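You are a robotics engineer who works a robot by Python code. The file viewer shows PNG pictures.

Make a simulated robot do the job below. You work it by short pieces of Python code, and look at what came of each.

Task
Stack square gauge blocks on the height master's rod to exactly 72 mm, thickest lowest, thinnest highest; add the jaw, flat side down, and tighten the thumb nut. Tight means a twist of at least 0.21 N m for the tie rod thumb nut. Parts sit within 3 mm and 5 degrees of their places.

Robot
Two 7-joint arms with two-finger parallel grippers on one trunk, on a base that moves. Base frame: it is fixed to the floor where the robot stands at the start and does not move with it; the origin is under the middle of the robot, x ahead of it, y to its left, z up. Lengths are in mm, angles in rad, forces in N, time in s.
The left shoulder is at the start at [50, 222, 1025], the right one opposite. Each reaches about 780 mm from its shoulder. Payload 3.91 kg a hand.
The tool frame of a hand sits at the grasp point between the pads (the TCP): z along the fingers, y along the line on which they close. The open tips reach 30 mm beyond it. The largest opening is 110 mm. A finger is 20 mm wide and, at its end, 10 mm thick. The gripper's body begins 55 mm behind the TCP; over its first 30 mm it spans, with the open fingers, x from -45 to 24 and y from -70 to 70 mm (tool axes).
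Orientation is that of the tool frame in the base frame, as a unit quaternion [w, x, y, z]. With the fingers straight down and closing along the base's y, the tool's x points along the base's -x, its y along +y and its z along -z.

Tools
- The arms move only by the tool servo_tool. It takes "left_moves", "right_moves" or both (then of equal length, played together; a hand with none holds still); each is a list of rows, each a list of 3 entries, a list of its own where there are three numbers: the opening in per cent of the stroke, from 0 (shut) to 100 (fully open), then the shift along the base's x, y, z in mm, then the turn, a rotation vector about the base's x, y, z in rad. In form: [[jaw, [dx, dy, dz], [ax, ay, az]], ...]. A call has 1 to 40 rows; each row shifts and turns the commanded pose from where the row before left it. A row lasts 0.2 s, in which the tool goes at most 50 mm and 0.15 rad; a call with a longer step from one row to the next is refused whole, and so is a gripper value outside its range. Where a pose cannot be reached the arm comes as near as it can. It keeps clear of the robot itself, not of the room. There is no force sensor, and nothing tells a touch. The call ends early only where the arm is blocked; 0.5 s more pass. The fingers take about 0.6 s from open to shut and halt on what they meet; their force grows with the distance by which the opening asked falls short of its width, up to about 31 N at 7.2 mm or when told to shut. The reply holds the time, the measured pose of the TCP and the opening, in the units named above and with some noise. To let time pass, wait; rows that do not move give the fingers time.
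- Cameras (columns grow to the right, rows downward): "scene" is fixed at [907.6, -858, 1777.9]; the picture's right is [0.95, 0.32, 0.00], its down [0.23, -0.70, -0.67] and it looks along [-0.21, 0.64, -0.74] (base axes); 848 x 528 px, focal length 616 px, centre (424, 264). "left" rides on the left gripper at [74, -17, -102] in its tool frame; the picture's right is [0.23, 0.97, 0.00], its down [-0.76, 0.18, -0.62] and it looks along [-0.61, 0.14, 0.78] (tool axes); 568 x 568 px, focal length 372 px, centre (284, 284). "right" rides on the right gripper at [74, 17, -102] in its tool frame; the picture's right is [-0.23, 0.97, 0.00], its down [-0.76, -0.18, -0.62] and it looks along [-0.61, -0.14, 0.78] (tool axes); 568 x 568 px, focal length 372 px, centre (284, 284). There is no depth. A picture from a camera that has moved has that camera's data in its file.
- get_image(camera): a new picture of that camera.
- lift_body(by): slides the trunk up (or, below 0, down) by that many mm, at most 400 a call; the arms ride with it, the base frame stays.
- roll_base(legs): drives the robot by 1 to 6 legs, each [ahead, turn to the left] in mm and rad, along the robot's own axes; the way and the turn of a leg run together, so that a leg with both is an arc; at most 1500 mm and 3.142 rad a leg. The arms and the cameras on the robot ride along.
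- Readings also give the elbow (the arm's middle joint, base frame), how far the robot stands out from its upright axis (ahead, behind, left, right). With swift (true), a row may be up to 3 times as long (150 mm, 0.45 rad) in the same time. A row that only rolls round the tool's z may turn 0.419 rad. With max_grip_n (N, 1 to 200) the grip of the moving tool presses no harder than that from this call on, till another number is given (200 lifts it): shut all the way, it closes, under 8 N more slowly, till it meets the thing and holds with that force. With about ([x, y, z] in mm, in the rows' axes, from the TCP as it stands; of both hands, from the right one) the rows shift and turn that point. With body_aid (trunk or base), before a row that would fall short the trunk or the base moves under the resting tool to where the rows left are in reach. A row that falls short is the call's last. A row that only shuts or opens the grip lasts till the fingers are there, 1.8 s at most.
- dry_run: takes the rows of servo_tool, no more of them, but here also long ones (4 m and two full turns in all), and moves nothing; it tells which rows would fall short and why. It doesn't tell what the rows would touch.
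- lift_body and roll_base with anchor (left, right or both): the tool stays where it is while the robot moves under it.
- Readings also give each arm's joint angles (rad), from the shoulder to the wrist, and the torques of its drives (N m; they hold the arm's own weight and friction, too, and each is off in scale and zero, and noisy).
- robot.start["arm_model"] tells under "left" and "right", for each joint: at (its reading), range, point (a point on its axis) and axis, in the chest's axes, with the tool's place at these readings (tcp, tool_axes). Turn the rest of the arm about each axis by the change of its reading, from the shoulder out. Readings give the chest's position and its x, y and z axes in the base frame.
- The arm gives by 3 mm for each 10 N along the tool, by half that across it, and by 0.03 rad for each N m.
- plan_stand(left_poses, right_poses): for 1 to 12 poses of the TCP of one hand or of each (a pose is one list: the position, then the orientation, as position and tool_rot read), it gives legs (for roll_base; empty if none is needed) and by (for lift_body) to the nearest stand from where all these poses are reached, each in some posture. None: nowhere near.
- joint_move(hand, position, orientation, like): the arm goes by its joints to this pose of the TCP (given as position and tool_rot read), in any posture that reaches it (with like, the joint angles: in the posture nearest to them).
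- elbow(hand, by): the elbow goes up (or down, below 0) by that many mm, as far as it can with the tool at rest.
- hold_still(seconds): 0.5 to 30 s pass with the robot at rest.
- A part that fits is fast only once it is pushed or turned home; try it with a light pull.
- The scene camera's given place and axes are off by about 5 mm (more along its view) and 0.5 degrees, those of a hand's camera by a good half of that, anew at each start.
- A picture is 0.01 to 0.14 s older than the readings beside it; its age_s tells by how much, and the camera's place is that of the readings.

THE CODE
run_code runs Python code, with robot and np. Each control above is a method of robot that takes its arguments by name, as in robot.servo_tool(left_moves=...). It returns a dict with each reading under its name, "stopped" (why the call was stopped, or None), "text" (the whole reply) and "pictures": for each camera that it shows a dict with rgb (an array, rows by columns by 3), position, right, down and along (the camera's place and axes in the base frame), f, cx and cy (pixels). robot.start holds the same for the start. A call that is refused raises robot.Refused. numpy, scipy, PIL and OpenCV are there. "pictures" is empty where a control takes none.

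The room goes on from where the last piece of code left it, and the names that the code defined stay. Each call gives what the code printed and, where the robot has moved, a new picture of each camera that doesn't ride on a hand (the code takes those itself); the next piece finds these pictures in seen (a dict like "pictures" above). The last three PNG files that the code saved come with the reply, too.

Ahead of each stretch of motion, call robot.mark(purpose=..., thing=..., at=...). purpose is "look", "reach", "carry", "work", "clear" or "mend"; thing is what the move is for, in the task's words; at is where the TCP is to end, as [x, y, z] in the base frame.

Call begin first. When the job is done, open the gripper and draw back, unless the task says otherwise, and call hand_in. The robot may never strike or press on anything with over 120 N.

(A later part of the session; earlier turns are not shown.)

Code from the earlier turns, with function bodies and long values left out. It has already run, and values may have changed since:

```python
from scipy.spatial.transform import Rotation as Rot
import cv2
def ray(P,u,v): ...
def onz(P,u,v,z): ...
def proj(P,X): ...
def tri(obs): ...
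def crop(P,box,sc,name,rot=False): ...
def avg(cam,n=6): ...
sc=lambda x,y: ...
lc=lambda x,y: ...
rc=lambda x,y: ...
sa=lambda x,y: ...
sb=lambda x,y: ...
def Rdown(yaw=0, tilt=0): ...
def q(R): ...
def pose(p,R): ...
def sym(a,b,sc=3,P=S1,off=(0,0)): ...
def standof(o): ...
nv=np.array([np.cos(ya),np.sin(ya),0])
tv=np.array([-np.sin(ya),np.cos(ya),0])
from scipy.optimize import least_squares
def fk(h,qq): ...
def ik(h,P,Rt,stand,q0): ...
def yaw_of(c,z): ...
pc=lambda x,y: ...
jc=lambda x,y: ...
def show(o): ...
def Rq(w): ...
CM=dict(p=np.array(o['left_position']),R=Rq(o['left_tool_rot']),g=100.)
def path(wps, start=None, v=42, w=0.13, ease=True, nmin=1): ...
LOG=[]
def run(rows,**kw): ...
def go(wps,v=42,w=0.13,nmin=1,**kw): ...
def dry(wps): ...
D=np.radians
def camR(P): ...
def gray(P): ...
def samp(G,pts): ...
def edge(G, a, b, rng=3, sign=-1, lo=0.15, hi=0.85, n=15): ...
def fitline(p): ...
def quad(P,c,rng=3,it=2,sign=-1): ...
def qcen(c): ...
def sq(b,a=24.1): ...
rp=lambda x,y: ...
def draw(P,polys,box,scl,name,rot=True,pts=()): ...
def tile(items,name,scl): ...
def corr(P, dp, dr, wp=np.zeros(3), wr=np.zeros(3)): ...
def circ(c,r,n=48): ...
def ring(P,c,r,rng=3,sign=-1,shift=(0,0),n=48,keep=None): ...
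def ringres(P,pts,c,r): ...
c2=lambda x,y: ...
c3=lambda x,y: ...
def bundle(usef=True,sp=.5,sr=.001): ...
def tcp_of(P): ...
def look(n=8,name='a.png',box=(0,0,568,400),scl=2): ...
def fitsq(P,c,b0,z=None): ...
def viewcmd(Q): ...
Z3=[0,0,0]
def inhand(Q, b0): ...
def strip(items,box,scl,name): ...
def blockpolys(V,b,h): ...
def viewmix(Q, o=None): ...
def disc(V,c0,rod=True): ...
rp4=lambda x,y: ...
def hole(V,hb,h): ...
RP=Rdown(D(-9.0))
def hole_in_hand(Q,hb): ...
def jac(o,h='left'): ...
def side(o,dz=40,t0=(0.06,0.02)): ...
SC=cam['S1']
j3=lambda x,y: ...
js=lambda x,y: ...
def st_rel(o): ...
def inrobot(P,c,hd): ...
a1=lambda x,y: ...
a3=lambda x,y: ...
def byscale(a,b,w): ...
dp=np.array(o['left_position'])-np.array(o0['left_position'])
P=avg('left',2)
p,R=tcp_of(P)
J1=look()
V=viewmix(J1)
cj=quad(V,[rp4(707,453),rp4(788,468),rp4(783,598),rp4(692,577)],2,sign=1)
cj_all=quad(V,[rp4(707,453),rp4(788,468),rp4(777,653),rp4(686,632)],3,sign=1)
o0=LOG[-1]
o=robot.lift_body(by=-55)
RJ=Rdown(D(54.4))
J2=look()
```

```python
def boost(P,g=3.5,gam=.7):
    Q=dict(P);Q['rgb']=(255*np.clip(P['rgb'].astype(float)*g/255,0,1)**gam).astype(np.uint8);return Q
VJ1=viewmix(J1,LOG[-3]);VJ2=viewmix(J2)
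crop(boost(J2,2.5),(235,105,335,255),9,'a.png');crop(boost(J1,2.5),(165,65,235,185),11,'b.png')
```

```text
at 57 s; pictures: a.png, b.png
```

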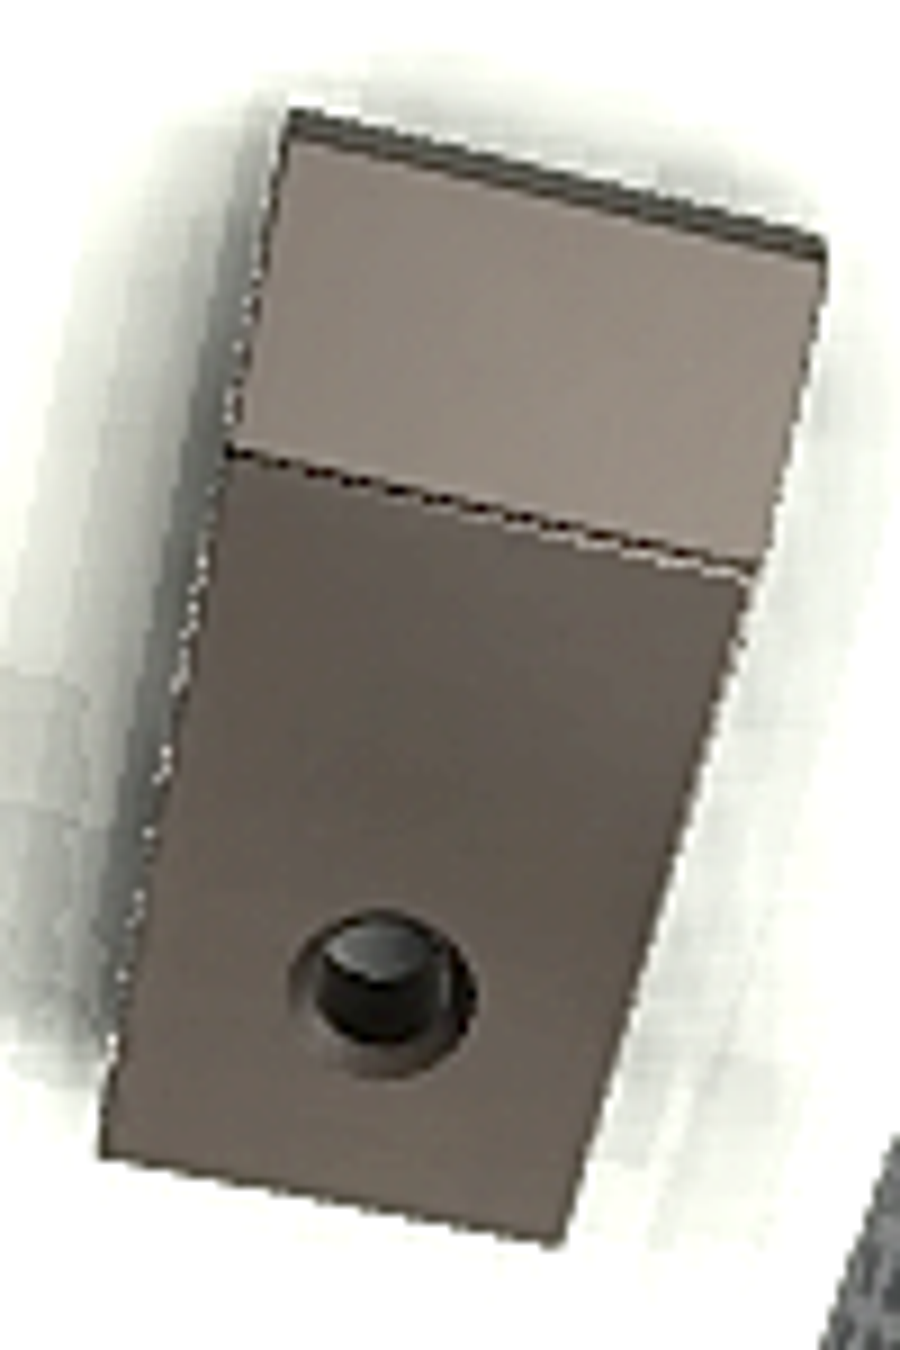

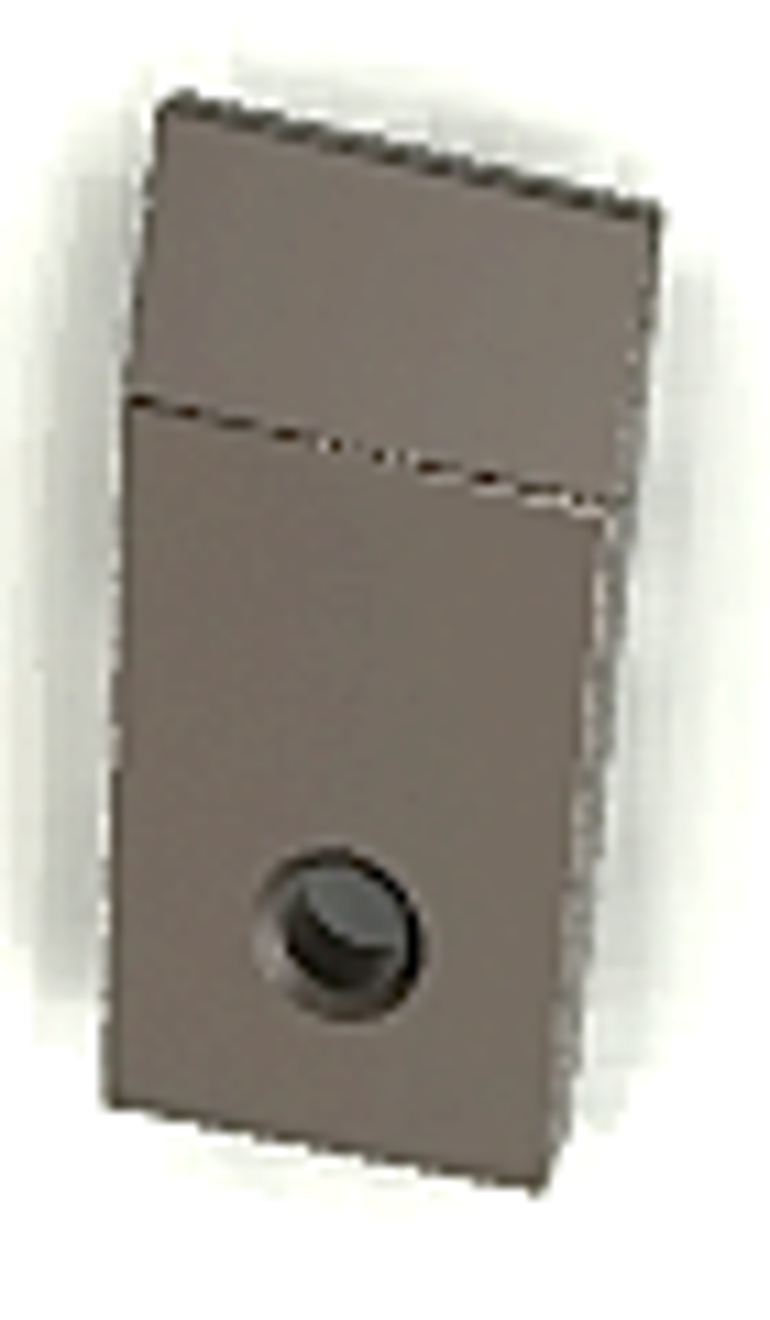

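```python
k2=lambda x,y:(VJ2,235+x/9,105+y/9);k1=lambda x,y:(VJ1,165+x/11,65+y/11)
prs=dict(hole=[k2(383,994),k1(338,935)],backR=[k2(99,1159),k1(103,1108)],backL=[k2(562,1250),k1(545,1198)],bevR=[k2(228,450),k1(126,398)],bevL=[k2(754,572),k1(612,503)],tipR=[k2(290,104),k1(165,88)],tipL=[k2(829,238),k1(666,206)])
JX={}
for n,ob in prs.items(): JX[n],e=tri(ob);print(n,JX[n].round(2),e)
for z in(853,854,855,856):
    print(z,np.linalg.norm(onz(*prs['backR'][0],z)-onz(*prs['backL'][0],z)).round(2),np.linalg.norm(onz(*prs['bevR'][0],z)-onz(*prs['bevL'][0],z)).round(2),np.linalg.norm(onz(*prs['tipR'][0],z-9)-onz(*prs['tipL'][0],z-9)).round(2),onz(*prs['hole'][0],z).round(2))
a=onz(*prs['backR'][0],855)+onz(*prs['backL'][0],855)-onz(*prs['bevR'][0],855)-onz(*prs['bevL'][0],855);print(np.degrees(np.arctan2(a[1],a[0])))
```

```text
hole [1093.68 -173.42  855.28] [array([-0.2,  0.3]), array([ 0.1, -0.2])]
backR [1110.27 -170.44  855.36] [array([-0.2,  0.2]), array([ 0.1, -0.1])]
backL [1090.97 -156.56  855.05] [array([-0.2,  0.2]), array([ 0.1, -0.2])]
bevR [1089.81 -199.67  854.05] [array([-0.1,  0.2]), array([ 0.1, -0.2])]
bevL [1070.31 -186.08  854.53] [array([ 0., -0.]), array([-0.,  0.])]
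tipR [1082.57 -210.01  847.2 ] [array([-0.2,  0.5]), array([ 0.1, -0.4])]
tipL [1062.95 -195.86  846.72] [array([-0.2,  0.4]), array([ 0.1, -0.3])]
853 24.09 23.98 24.6 [1094.06 -172.4   853.  ]
854 23.92 23.82 24.44 [1093.84 -172.88  854.  ]
855 23.76 23.66 24.28 [1093.61 -173.37  855.  ]
856 23.59 23.49 24.12 [1093.39 -173.85  856.  ]
55.149022742546805
at 57 s; pictures: none, as the robot has not moved
```

```python
RJ=Rdown(D(54.9))
o=go([([1092.2,-175.5,877.8],RJ,38)],v=12)
J3=look(name=None)
o=run([[0,Z3,Z3]])
J4=look()
strip([(boost(J3,2.5),[],[]),(boost(J4,2.5),[],[])],(225,115,345,285),7,'b.png')
```

```text
t 58.6 stop None pos [1091.8, -175.9, 879.8] err [-0.4 -0.4  2. ] [ 0.001 -0.002  0.002] w 41.5 q [1.557, 0.944, -1.939, 0.445, 1.913, -1.403, 1.22] elb [811.6, -118.9, 1111.5] tq [11.76, 0.85, 1.93, -0.93, 0.17, -0.08, 0.09]
camTCP [1091.18 -175.86  880.88] vs cmd [-1.02 -0.36  3.08] [-0.0017  0.      0.0039]
t 59.1 stop None pos [1091.6, -175.9, 880.0] err [-0.6 -0.4  2.2] [-0.002 -0.001  0.002] w 23.5 q [1.559, 0.946, -1.937, 0.447, 1.913, -1.403, 1.22] elb [811.6, -118.9, 1111.5] tq [11.68, 0.93, 2.03, -0.87, 0.07, 0.13, 0.09]
camTCP [1091.07 -175.82  880.97] vs cmd [-1.13 -0.32  3.17] [-0.0034 -0.0001  0.004 ]
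at 59 s; pictures: scene, a.png, b.png
```

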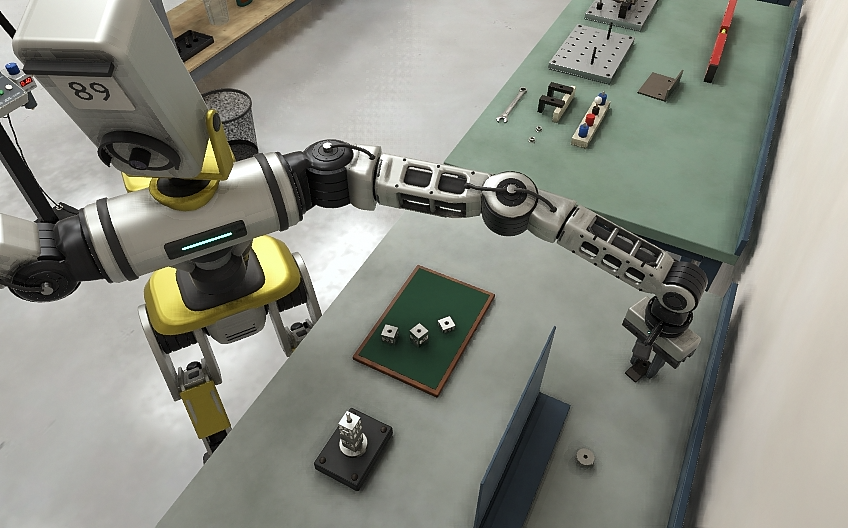

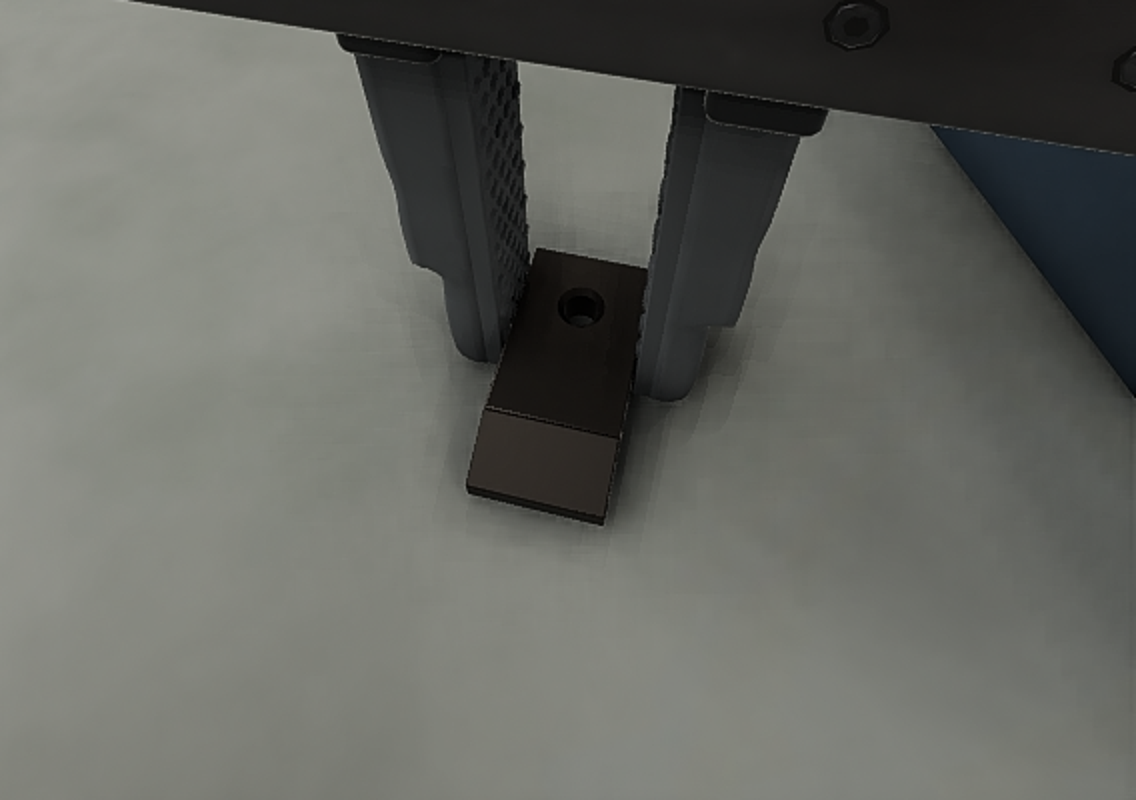

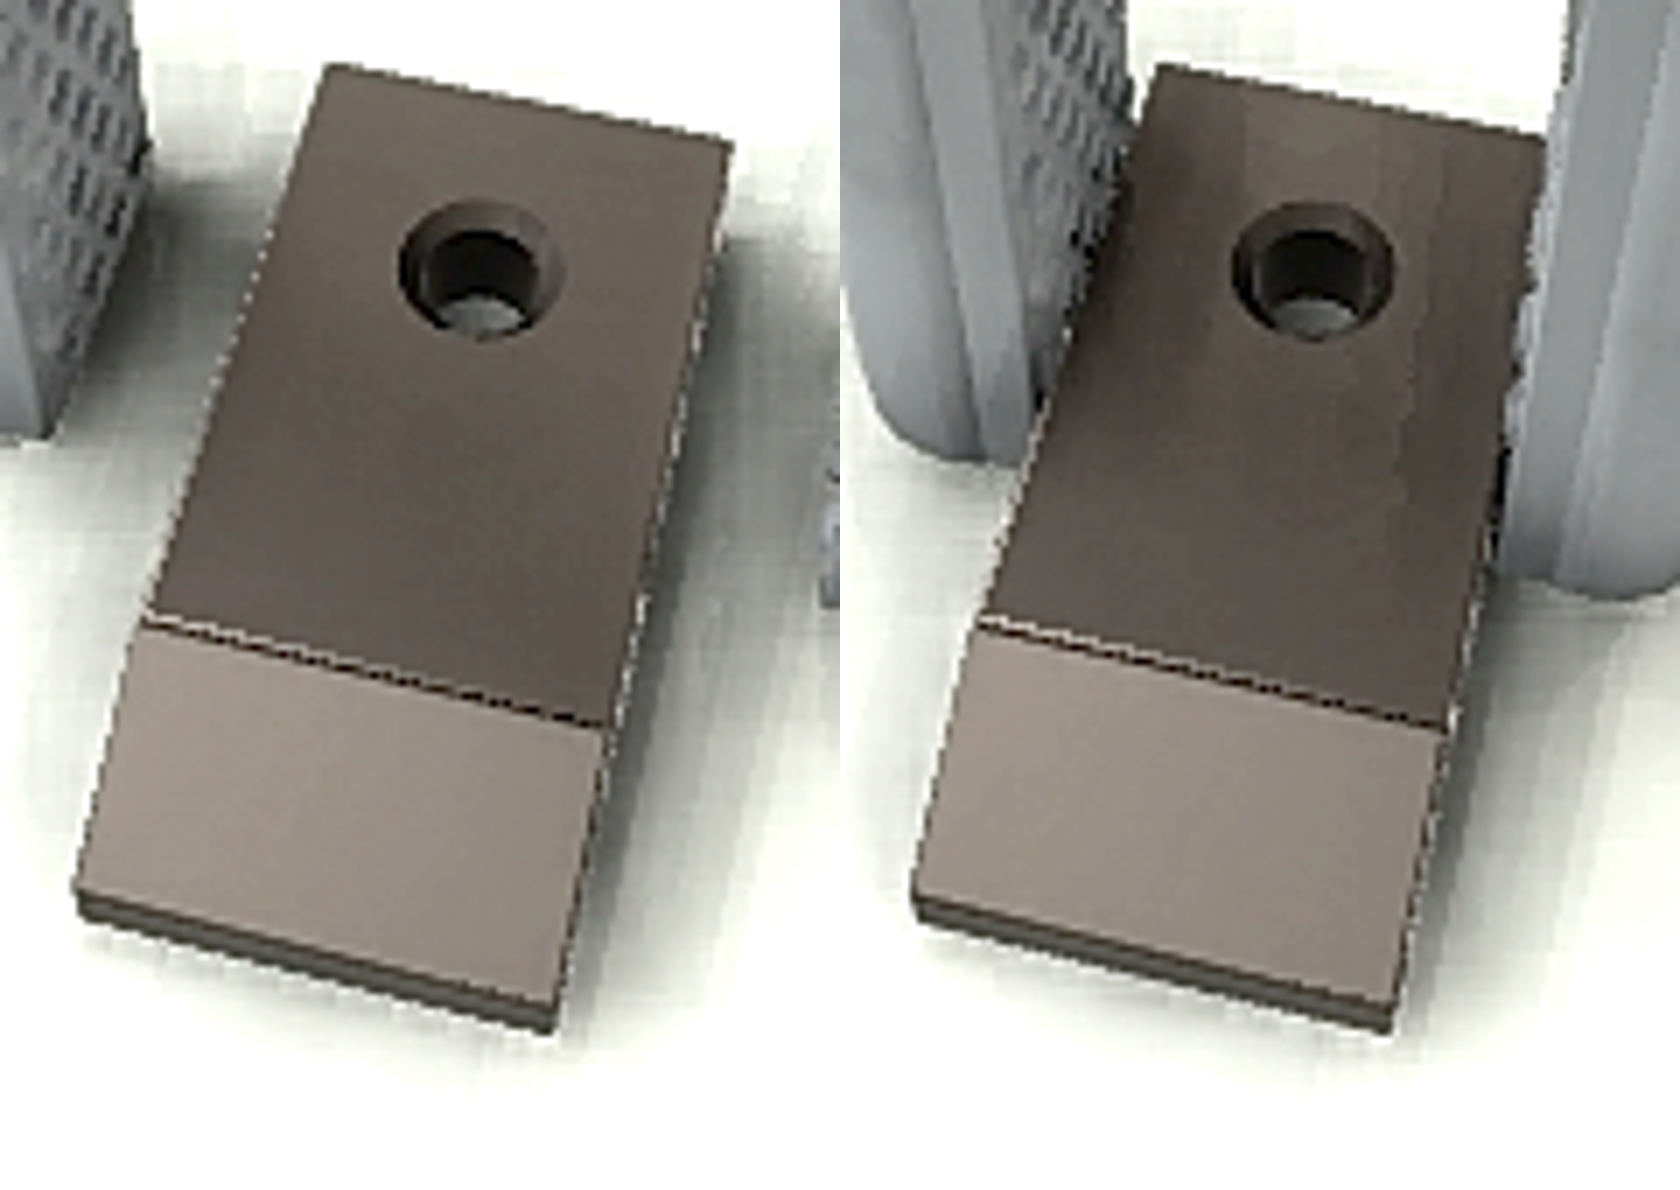

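```python
V3=inhand(J3,None)
m3=lambda x,y:(345-x/7,285-y/7)
cc=quad(V3,[m3(327,60),m3(737,140),m3(610,728),m3(140,620)],1.5,sign=1)
for z in(-24,-25,-26):
    X=np.array([onz(V3,*a,z) for a in cc]);print(z,X[:,:2].round(2).tolist(),np.linalg.norm(X[0]-X[1]).round(2),onz(V3,*m3(482,270),z).round(2),onz(V3,*m3(1313-840,271),z).round(2))
wps=[([1088,-174,925],RJ,0),([940,-150,1012],Rdown(D(42)),0),([790,-260,1035],Rdown(D(15)),0),([682,-440,1030],Rdown(D(-7)),0),([665.5,-477.6,1018],RP,0)]
dr=robot.dry_run(left_moves=path(wps));print(dr['text'])
if 'every row is in reach' in dr['text']:
    robot.mark(purpose='carry',thing='jaw',at=[666,-478,980])
    o=go(wps,v=38)
    J5=look()
    strip([(boost(J4,2.5),[],[]),(boost(J5,2.5),[],[])],(225,115,345,285),7,'b.png')
```

```text
-24 [[15.09, 11.6], [14.88, -12.3], [-21.51, -11.89], [-21.42, 11.9]] 23.9 [  3.02  -0.18 -24.  ] [  2.85   0.29 -24.  ]
-25 [[15.82, 11.81], [15.61, -12.29], [-21.08, -11.87], [-20.99, 12.12]] 24.1 [  3.66  -0.06 -25.  ] [  3.48   0.41 -25.  ]
-26 [[16.56, 12.03], [16.34, -12.27], [-20.65, -11.85], [-20.56, 12.34]] 24.3 [  4.29   0.06 -26.  ] [  4.11   0.53 -26.  ]
every row is in reach
t 63.5 stop None pos [664.0, -478.4, 1019.0] err [-1.5 -0.8  1. ] [0.    0.002 0.003] w 23.5 q [2.039, 0.564, -1.819, 1.902, 1.946, -1.461, 1.901] elb [781.2, -217.1, 1232.6] tq [12.14, 0.63, 5.84, -1.42, 0.06, 0.09, 0.05]
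camTCP [ 663.61 -479.23 1020.54] vs cmd [-1.89 -1.63  2.54] [ 0.001  -0.0004  0.0039]
at 63 s; pictures: scene, a.png, b.png
```

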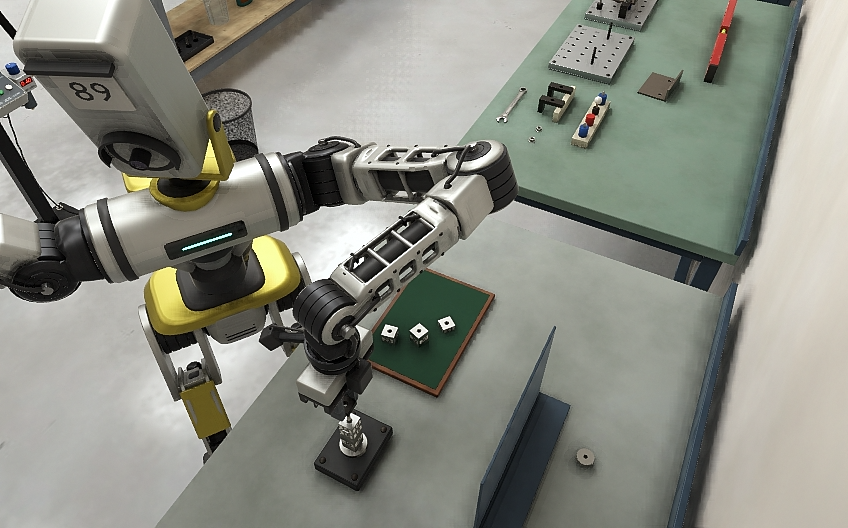

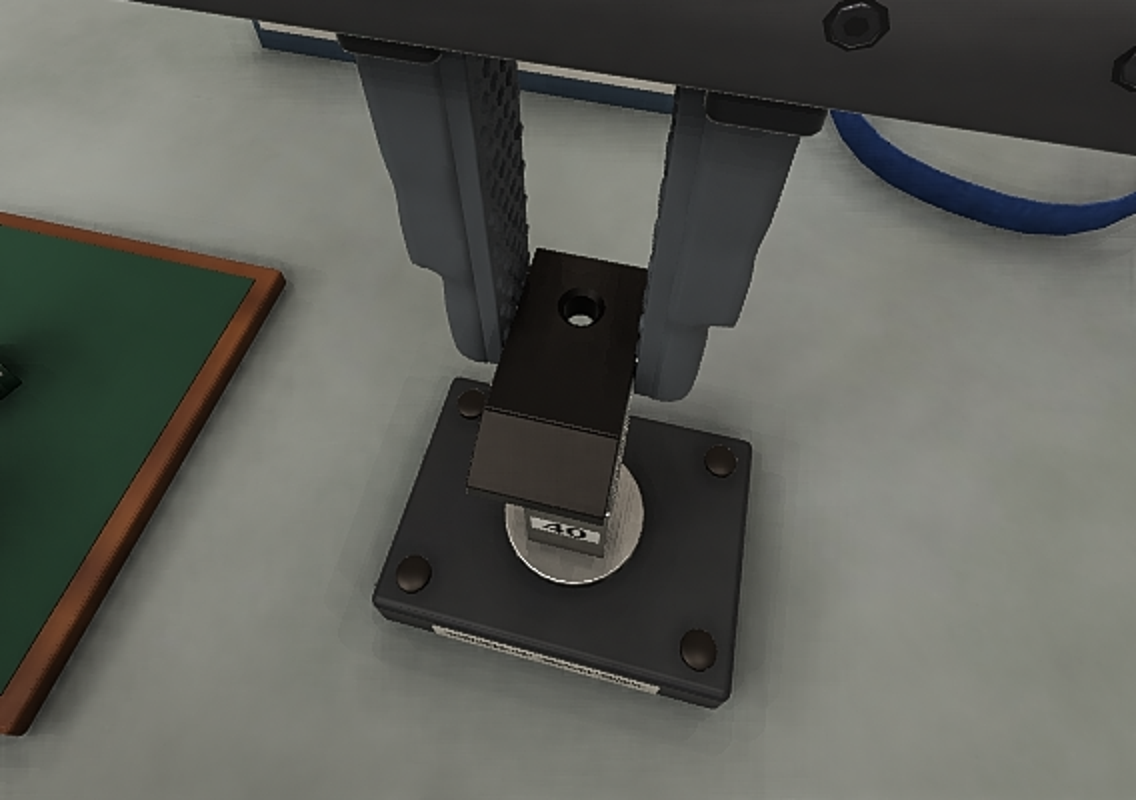

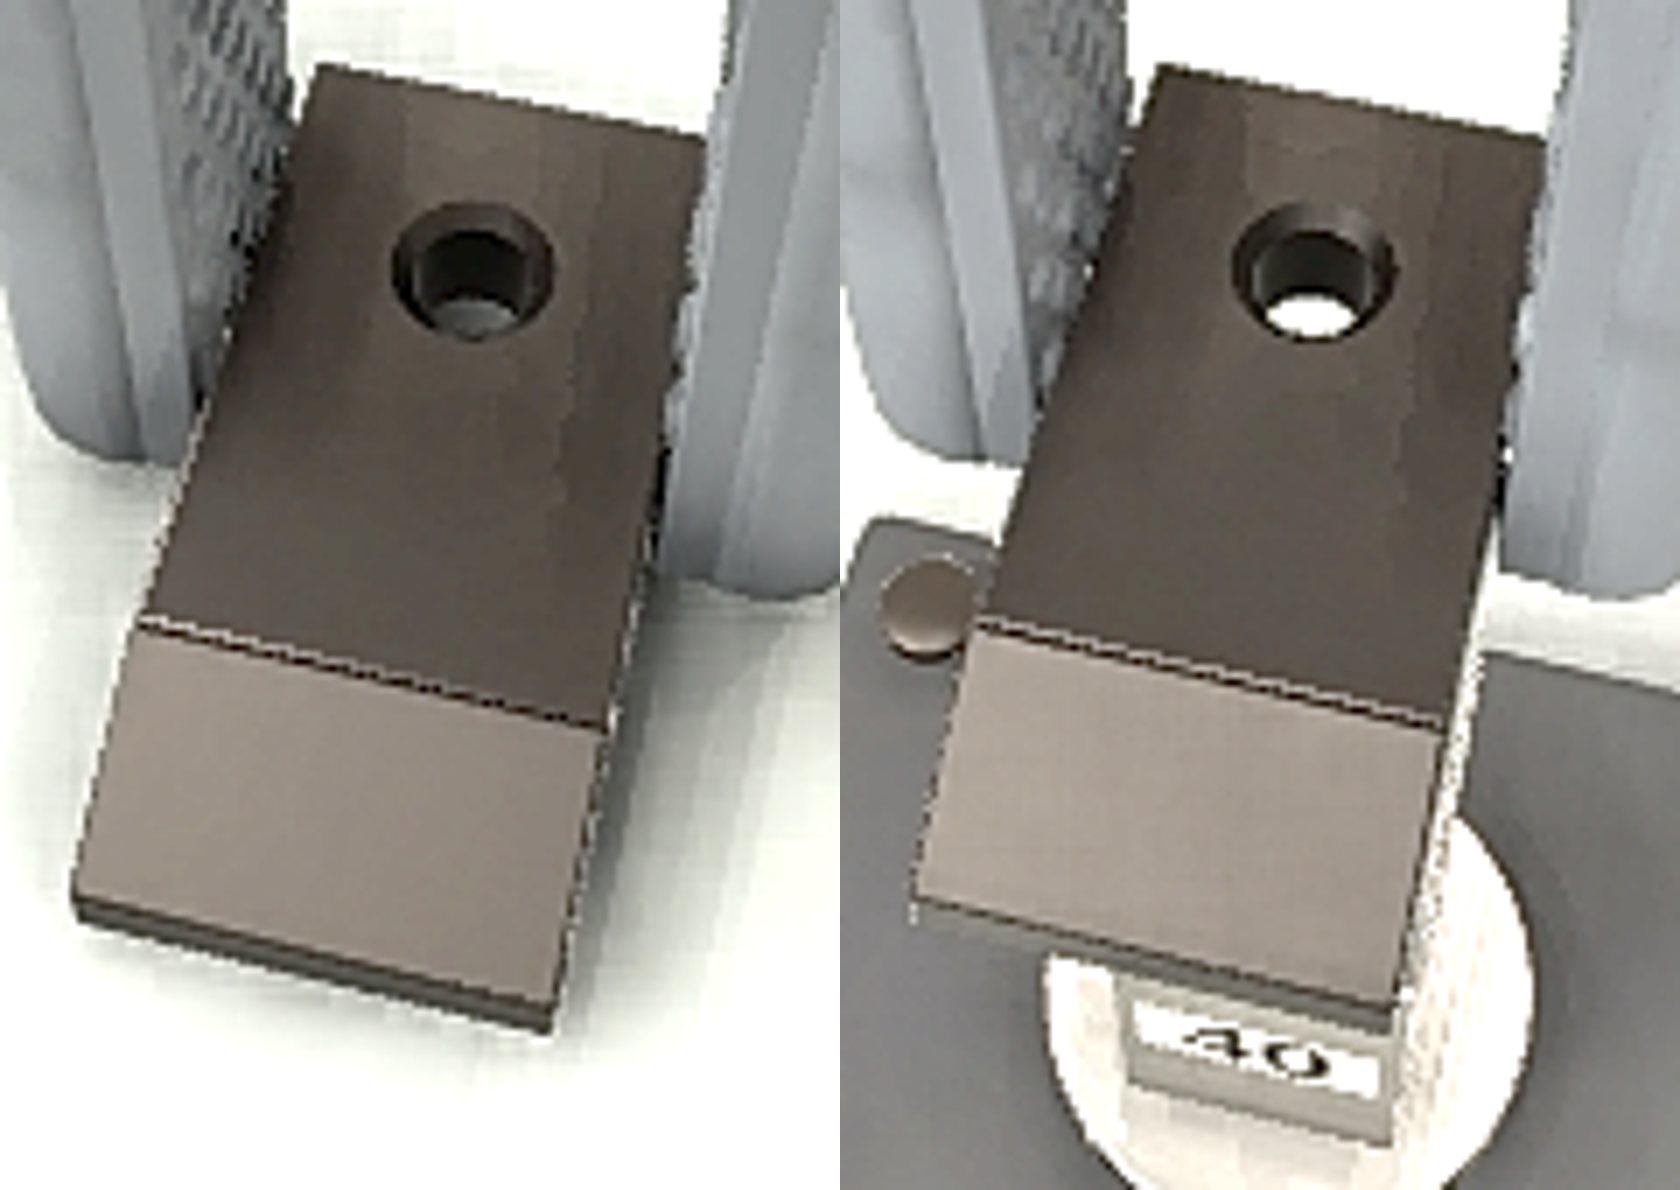

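```python
V=viewmix(J5);hb=np.array([3.45,.35,-24.9]);print('hole',hole(V,hb,8).round(2))
def disc2(V,c0,keep):
    pts=ring(V,np.array(c0),22.07,4,keep=keep,n=120)
    a=least_squares(lambda x:ringres(V,pts,x,22.07),c0,loss='soft_l1',f_scale=.3)
    pts=ring(V,a.x,22.07,2,keep=keep,n=120)
    a=least_squares(lambda x:ringres(V,pts,x,22.07),c0,loss='soft_l1',f_scale=.3)
    return a.x.round(2),np.abs(a.fun).mean().round(2),pts
d,e,pts=disc2(V,[670,-477,873.5],lambda p:p[1]<143 or (p[0]<254 and p[1]<165));print(d,e)
print(yaw_of([(V,*rp4(*a)) for a in[(471,403),(720,461),(698,650),(413,573)]],d[2]-2),np.mean([onz(V,*rp4(*a),d[2]-2) for a in[(471,403),(720,461),(698,650),(413,573)]],0))
draw(V,[],(230,90,330,190),9,'b.png',pts=pts)
```

```text
hole [ 668.94 -477.76  985.1 ]
[ 669.47 -477.5   873.28] 0.11
(np.float64(-9.2), array([87.7, 57.6, 87.4, 57.7])) [ 668.69026488 -477.34051355  871.28      ]
at 63 s; pictures: b.png
```

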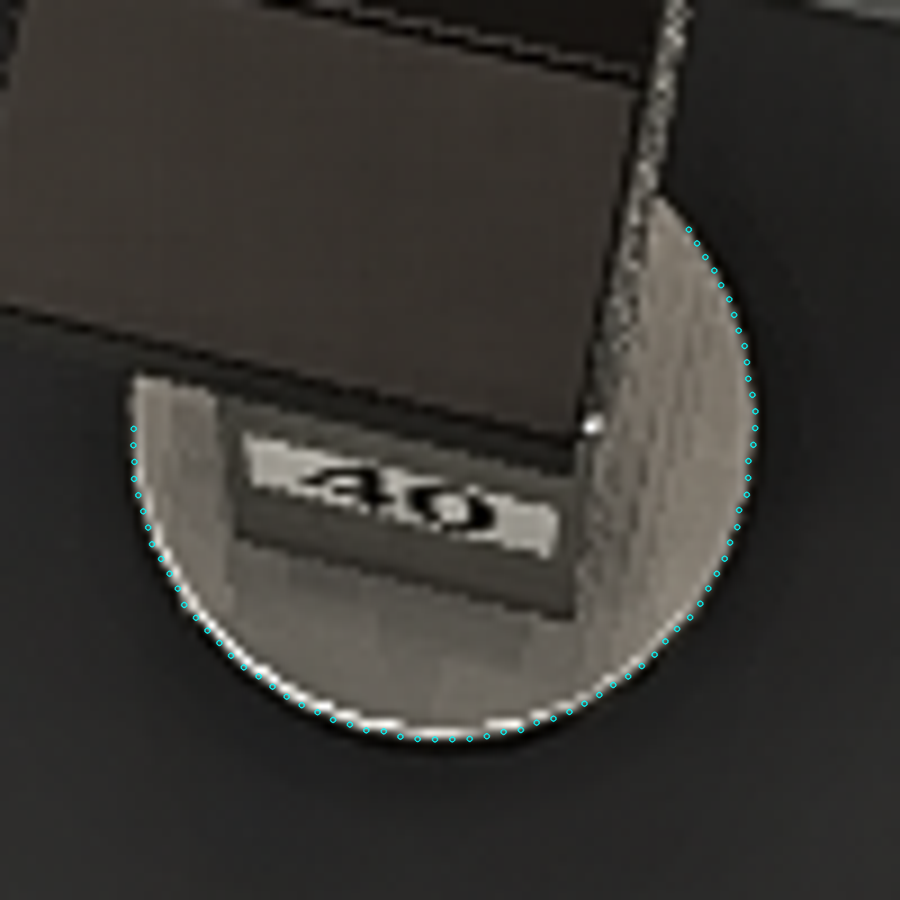

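```python
xy=CM['p'][:2]+[.4,.25]
o=run(path([([*xy,1004],RP,0)],v=9)+[[0,[0,0,-2.5],Z3]]*4);F=side(o,33);print(F)
J6=look(name=None)
def shift(Pa,Pb,box):
    a=gray(Pa)[box[1]:box[3],box[0]:box[2]].astype(np.float32);b=gray(Pb)[box[1]-8:box[3]+8,box[0]-8:box[2]+8].astype(np.float32)
    m=cv2.matchTemplate(b,a,cv2.TM_CCOEFF_NORMED);j=np.unravel_index(m.argmax(),m.shape);return (j[1]-8,j[0]-8),m.max()
sh=shift(J5,J6,(270,160,315,205));print(sh)
if sh[0]==(0,0) and np.abs(F).max()<8 and o['left_position'][2]<996.5:
    xy=xy+.15*F
    o=run(path([([*xy,983],RP,0)],v=6)+[[0,[0,0,-2.],Z3],[0,[0,0,-1.8],Z3]]);print(side(o,30))
J7=look();print(shift(J5,J7,(270,160,315,205)))
crop(boost(J7,1.6),(225,115,345,300),6,'b.png',True)
```

```text
t 65.1 stop None pos [665.9, -477.4, 995.4] err [ 0.  -0.   1.4] [-0.    -0.004  0.005] w 23.5 q [1.997, 0.567, -1.845, 1.927, 1.892, -1.419, 1.92] elb [787.5, -216.8, 1222.1] tq [11.59, -0.11, 5.63, -0.35, 0.64, 0.16, 0.07]
[ 2.6 -0.7]
camTCP [ 664.83 -477.57  995.5 ] vs cmd [-1.07 -0.22  1.5 ] [-0.0004 -0.0027  0.004 ]
((np.int64(0), np.int64(0)), np.float32(0.9982413))
t 66.4 stop None pos [666.2, -476.7, 979.4] err [-0.1  0.8  0.2] [ 0.002 -0.002  0.001] w 23.5 q [1.967, 0.565, -1.862, 1.934, 1.859, -1.395, 1.927] elb [784.7, -220.6, 1216.9] tq [11.88, -0.71, 5.77, -0.58, 0.44, 0.25, 0.07]
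[2.  0.1]
camTCP [ 665.3  -477.84  981.33] vs cmd [-0.99 -0.39  2.13] [ 0.0007 -0.0004  0.0041]
((np.int64(0), np.int64(0)), np.float32(0.99732625))
at 66 s; pictures: scene, a.png, b.png
```

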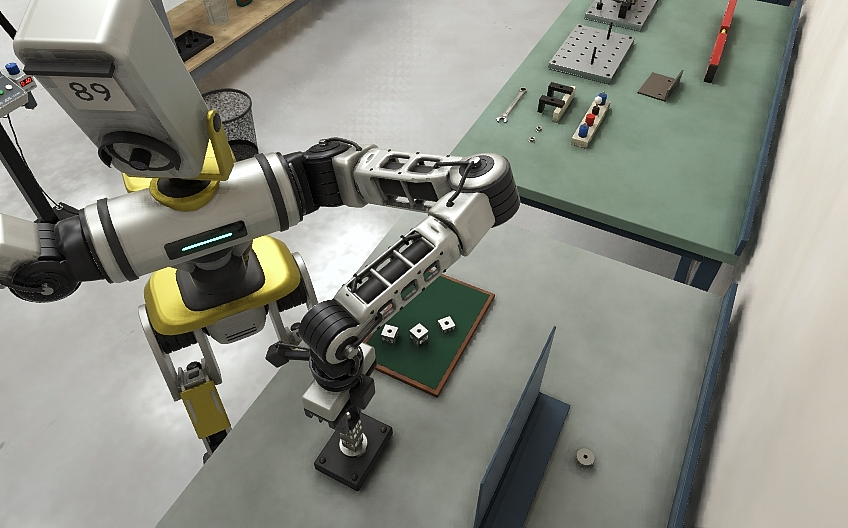

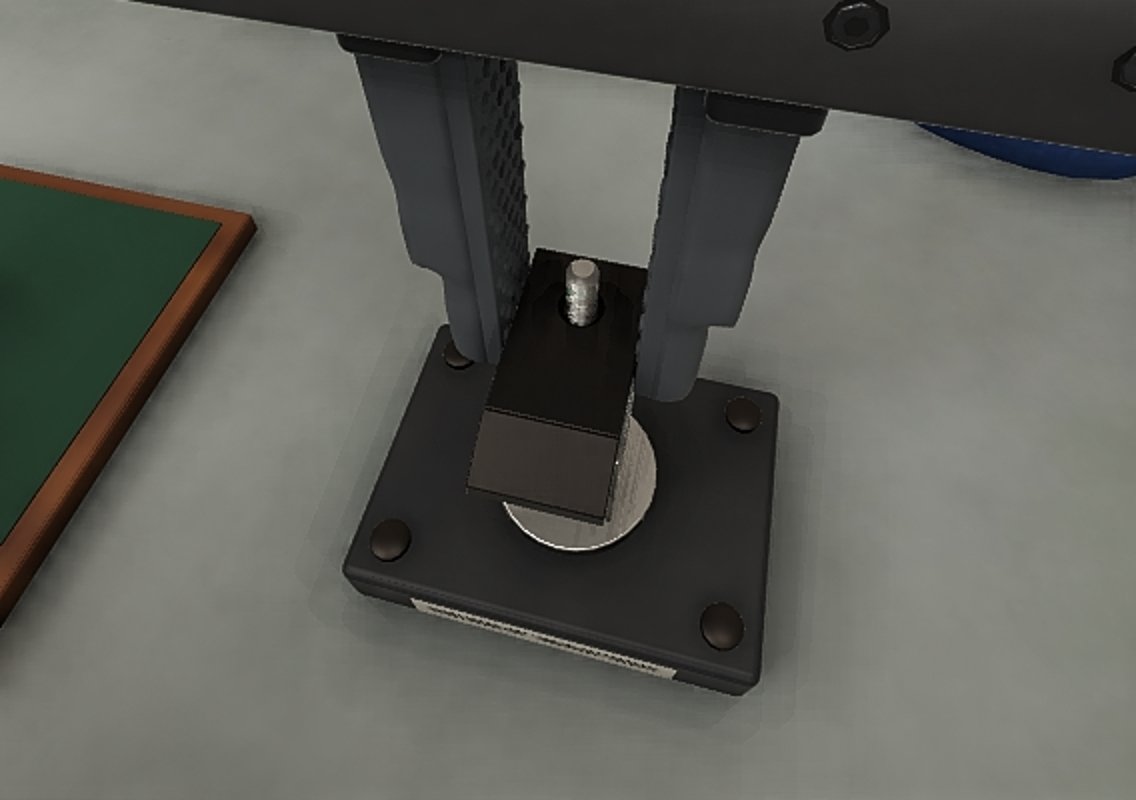

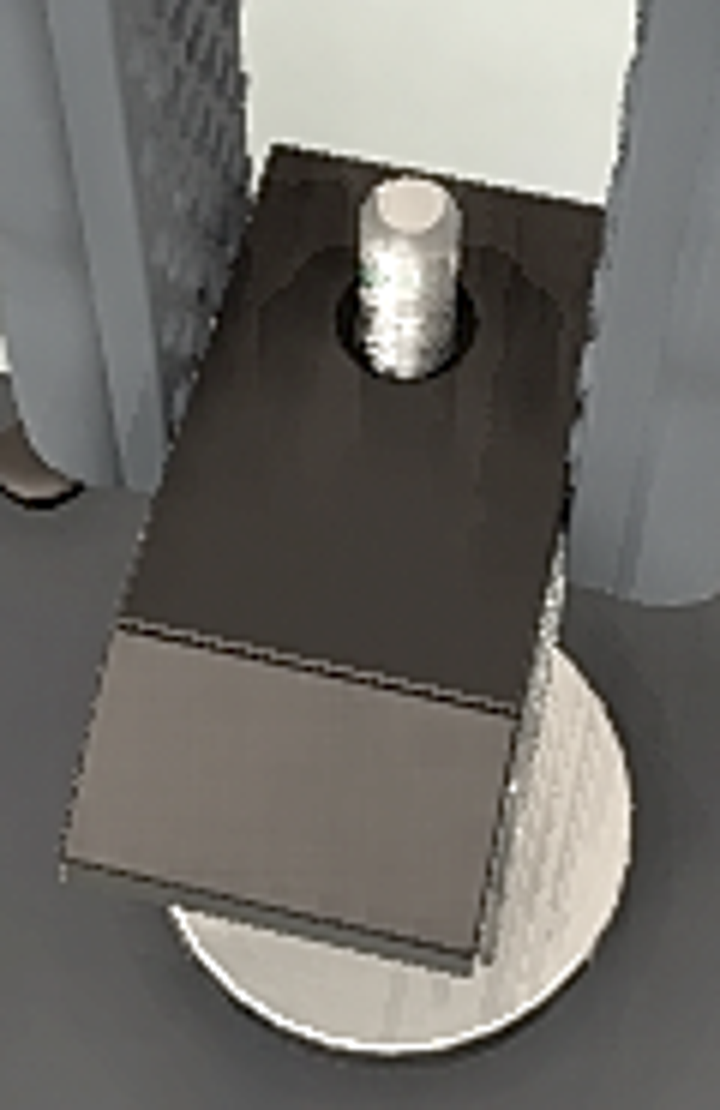

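```python
Vh=inhand(J7,None);oo,dd=ray(Vh,276.5,266.2);print('tip in hand',(oo+dd*(3.6-oo[0])/dd[0]).round(2))
robot.mark(purpose='clear',thing='jaw',at=[666,-477,1015])
run([[42,Z3,Z3]])
J8=look(name='b.png');p0=CM['p'].copy();RN=Rdown(D(79))
wps=[([p0[0],p0[1],1012],RP,42),([760,-450,1090],Rdown(D(15)),42),([920,-402,1112],Rdown(D(58)),42),([1008,-383,1095],RN,42),([1019,-381,1030],RN,42),([1019,-381,960],RN,42)]
rows=path(wps,v=40);dr=robot.dry_run(left_moves=rows);print(len(rows),dr['text'])
X=p0+np.cumsum([r[1] for r in rows],0);print(np.c_[X@nv,X@tv,X[:,2]].round().tolist())
if 'every row is in reach' in dr['text']:
    robot.mark(purpose='reach',thing='thumb nut',at=[1019,-381,882])
    o=run(rows);print(o['chest position'])
    N1=look()
```

```text
tip in hand [  3.6    0.33 -12.01]
t 67.0 stop None pos [665.9, -476.7, 979.3] err [-0.4  0.8  0.1] [ 0.002 -0.002  0.001] w 46.6 q [1.967, 0.565, -1.862, 1.934, 1.859, -1.393, 1.927] elb [784.7, -220.6, 1216.9] tq [11.9, 0.16, 5.79, -1.08, 0.1, 0.07, 0.1]
camTCP [ 665.   -477.87  981.23] vs cmd [-1.29 -0.41  2.03] [ 0.0007 -0.0004  0.0039]
18 every row is in reach
[[729.0, -374.0, 1001.0], [736.0, -371.0, 1032.0], [762.0, -359.0, 1060.0], [796.0, -343.0, 1081.0], [825.0, -330.0, 1092.0], [849.0, -318.0, 1098.0], [874.0, -306.0, 1103.0], [898.0, -294.0, 1107.0], [922.0, -283.0, 1110.0], [947.0, -271.0, 1112.0], [973.0, -260.0, 1112.0], [1006.0, -248.0, 1109.0], [1037.0, -236.0, 1103.0], [1055.0, -230.0, 1093.0], [1062.0, -227.0, 1056.0], [1064.0, -227.0, 1015.0], [1064.0, -227.0, 977.0], [1064.0, -227.0, 960.0]]
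t 71.0 stop None pos [1017.7, -381.8, 961.2] err [-1.3 -0.8  1.2] [ 0.003 -0.003 -0.001] w 46.6 q [1.805, 0.714, -2.011, 0.796, 1.892, -1.494, 2.194] elb [806.2, -184.3, 1168.1] tq [15.32, -0.73, 4.28, -1.17, 0.01, 0.12, 0.08]
[320.6, -270.1, 1119.7]
camTCP [1018.64 -382.29  961.32] vs cmd [-0.36 -1.29  1.32] [ 0.0017 -0.0042 -0.0007]
at 71 s; pictures: scene, b.png, a.png
```

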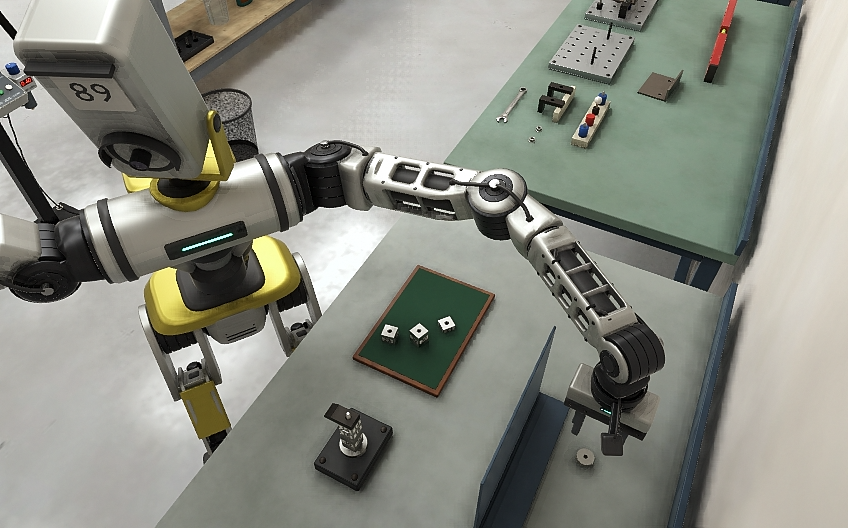

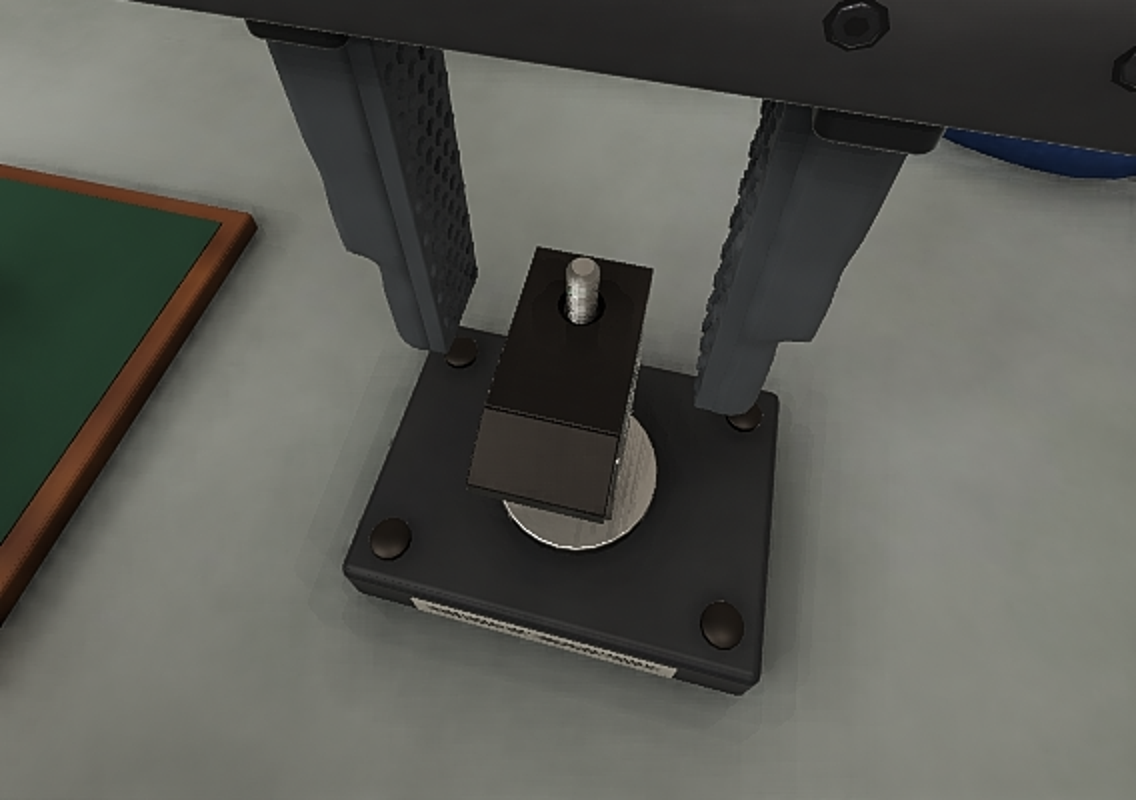

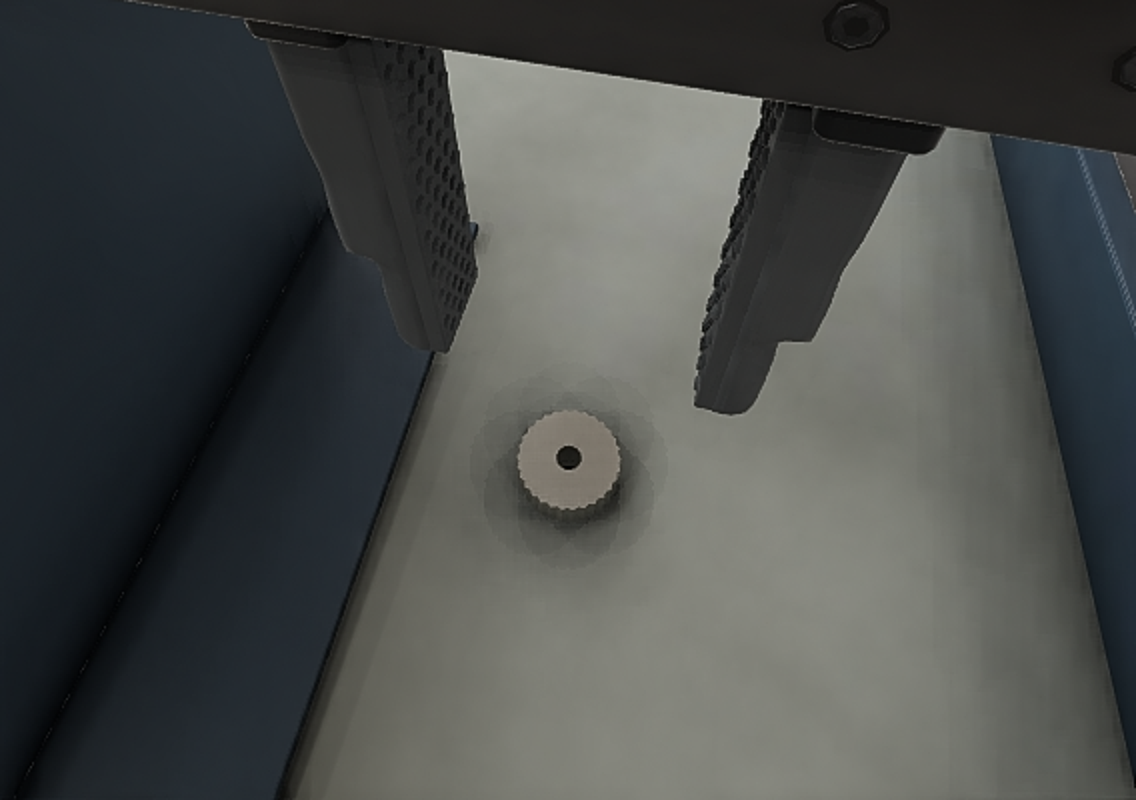

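```python
V=viewmix(N1);VN1=V
print(tri([(V,*rp4(569,458)),(SC,560+512/20,432+493/20)]))
def nutring(V,c0,r0=14,sign=-1,keep=None,rng=4):
    pts=ring(V,np.array(c0),r0,rng,sign=sign,n=160,keep=keep)
    a=least_squares(lambda x:ringres(V,pts,np.r_[x[:2],c0[2]],x[2]),[c0[0],c0[1],r0],loss='soft_l1',f_scale=.5)
    return a.x.round(2),np.abs(a.fun).mean().round(2),pts
for z in(858,862,866):
    c0=onz(V,*rp4(569,458),z);print(z,c0.round(2),nutring(V,c0)[:2])
o=robot.elbow(hand='left',by=55);print(o['stopped'],o['left_position'],o['left_elbow'],o['left_joint angles']);LOG.append(o)
c0=onz(V,*rp4(569,458),862)
o=go([([c0[0],c0[1],912],RN,42)],v=20)
N2=look()
crop(boost(N2,1.5),(240,150,330,250),10,'b.png',True)
```

```text
(array([1018.55184105, -377.02804684,  856.20898867]), [array([-1.6, -1.9]), array([-0.5, -0.8])])
858 [1017.66 -376.71  858.  ] (array([1017.66, -376.67,   13.94]), np.float64(0.32))
862 [1017.68 -378.31  862.  ] (array([1017.68, -378.26,   13.66]), np.float64(0.32))
866 [1017.7  -379.91  866.  ] (array([1017.7 , -379.86,   13.38]), np.float64(0.32))
None [1018.2, -382.7, 962.0] [795.5, -201.4, 1199.2] [1.957, 0.618, -2.477, 0.796, 2.274, -1.356, 2.117]
t 73.1 stop None pos [1016.6, -378.7, 913.3] err [-1.1 -0.4  1.3] [-0.    -0.003 -0.001] w 46.6 q [1.838, 0.674, -2.334, 0.824, 2.138, -1.304, 2.155] elb [803.3, -192.1, 1170.0] tq [15.68, -0.8, 3.5, -2.21, 0.02, 0.13, 0.06]
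camTCP [1017.13 -379.91  915.53] vs cmd [-0.55 -1.6   3.53] [ 0.0006 -0.0049 -0.001 ]
at 73 s; pictures: scene, a.png, b.png
```

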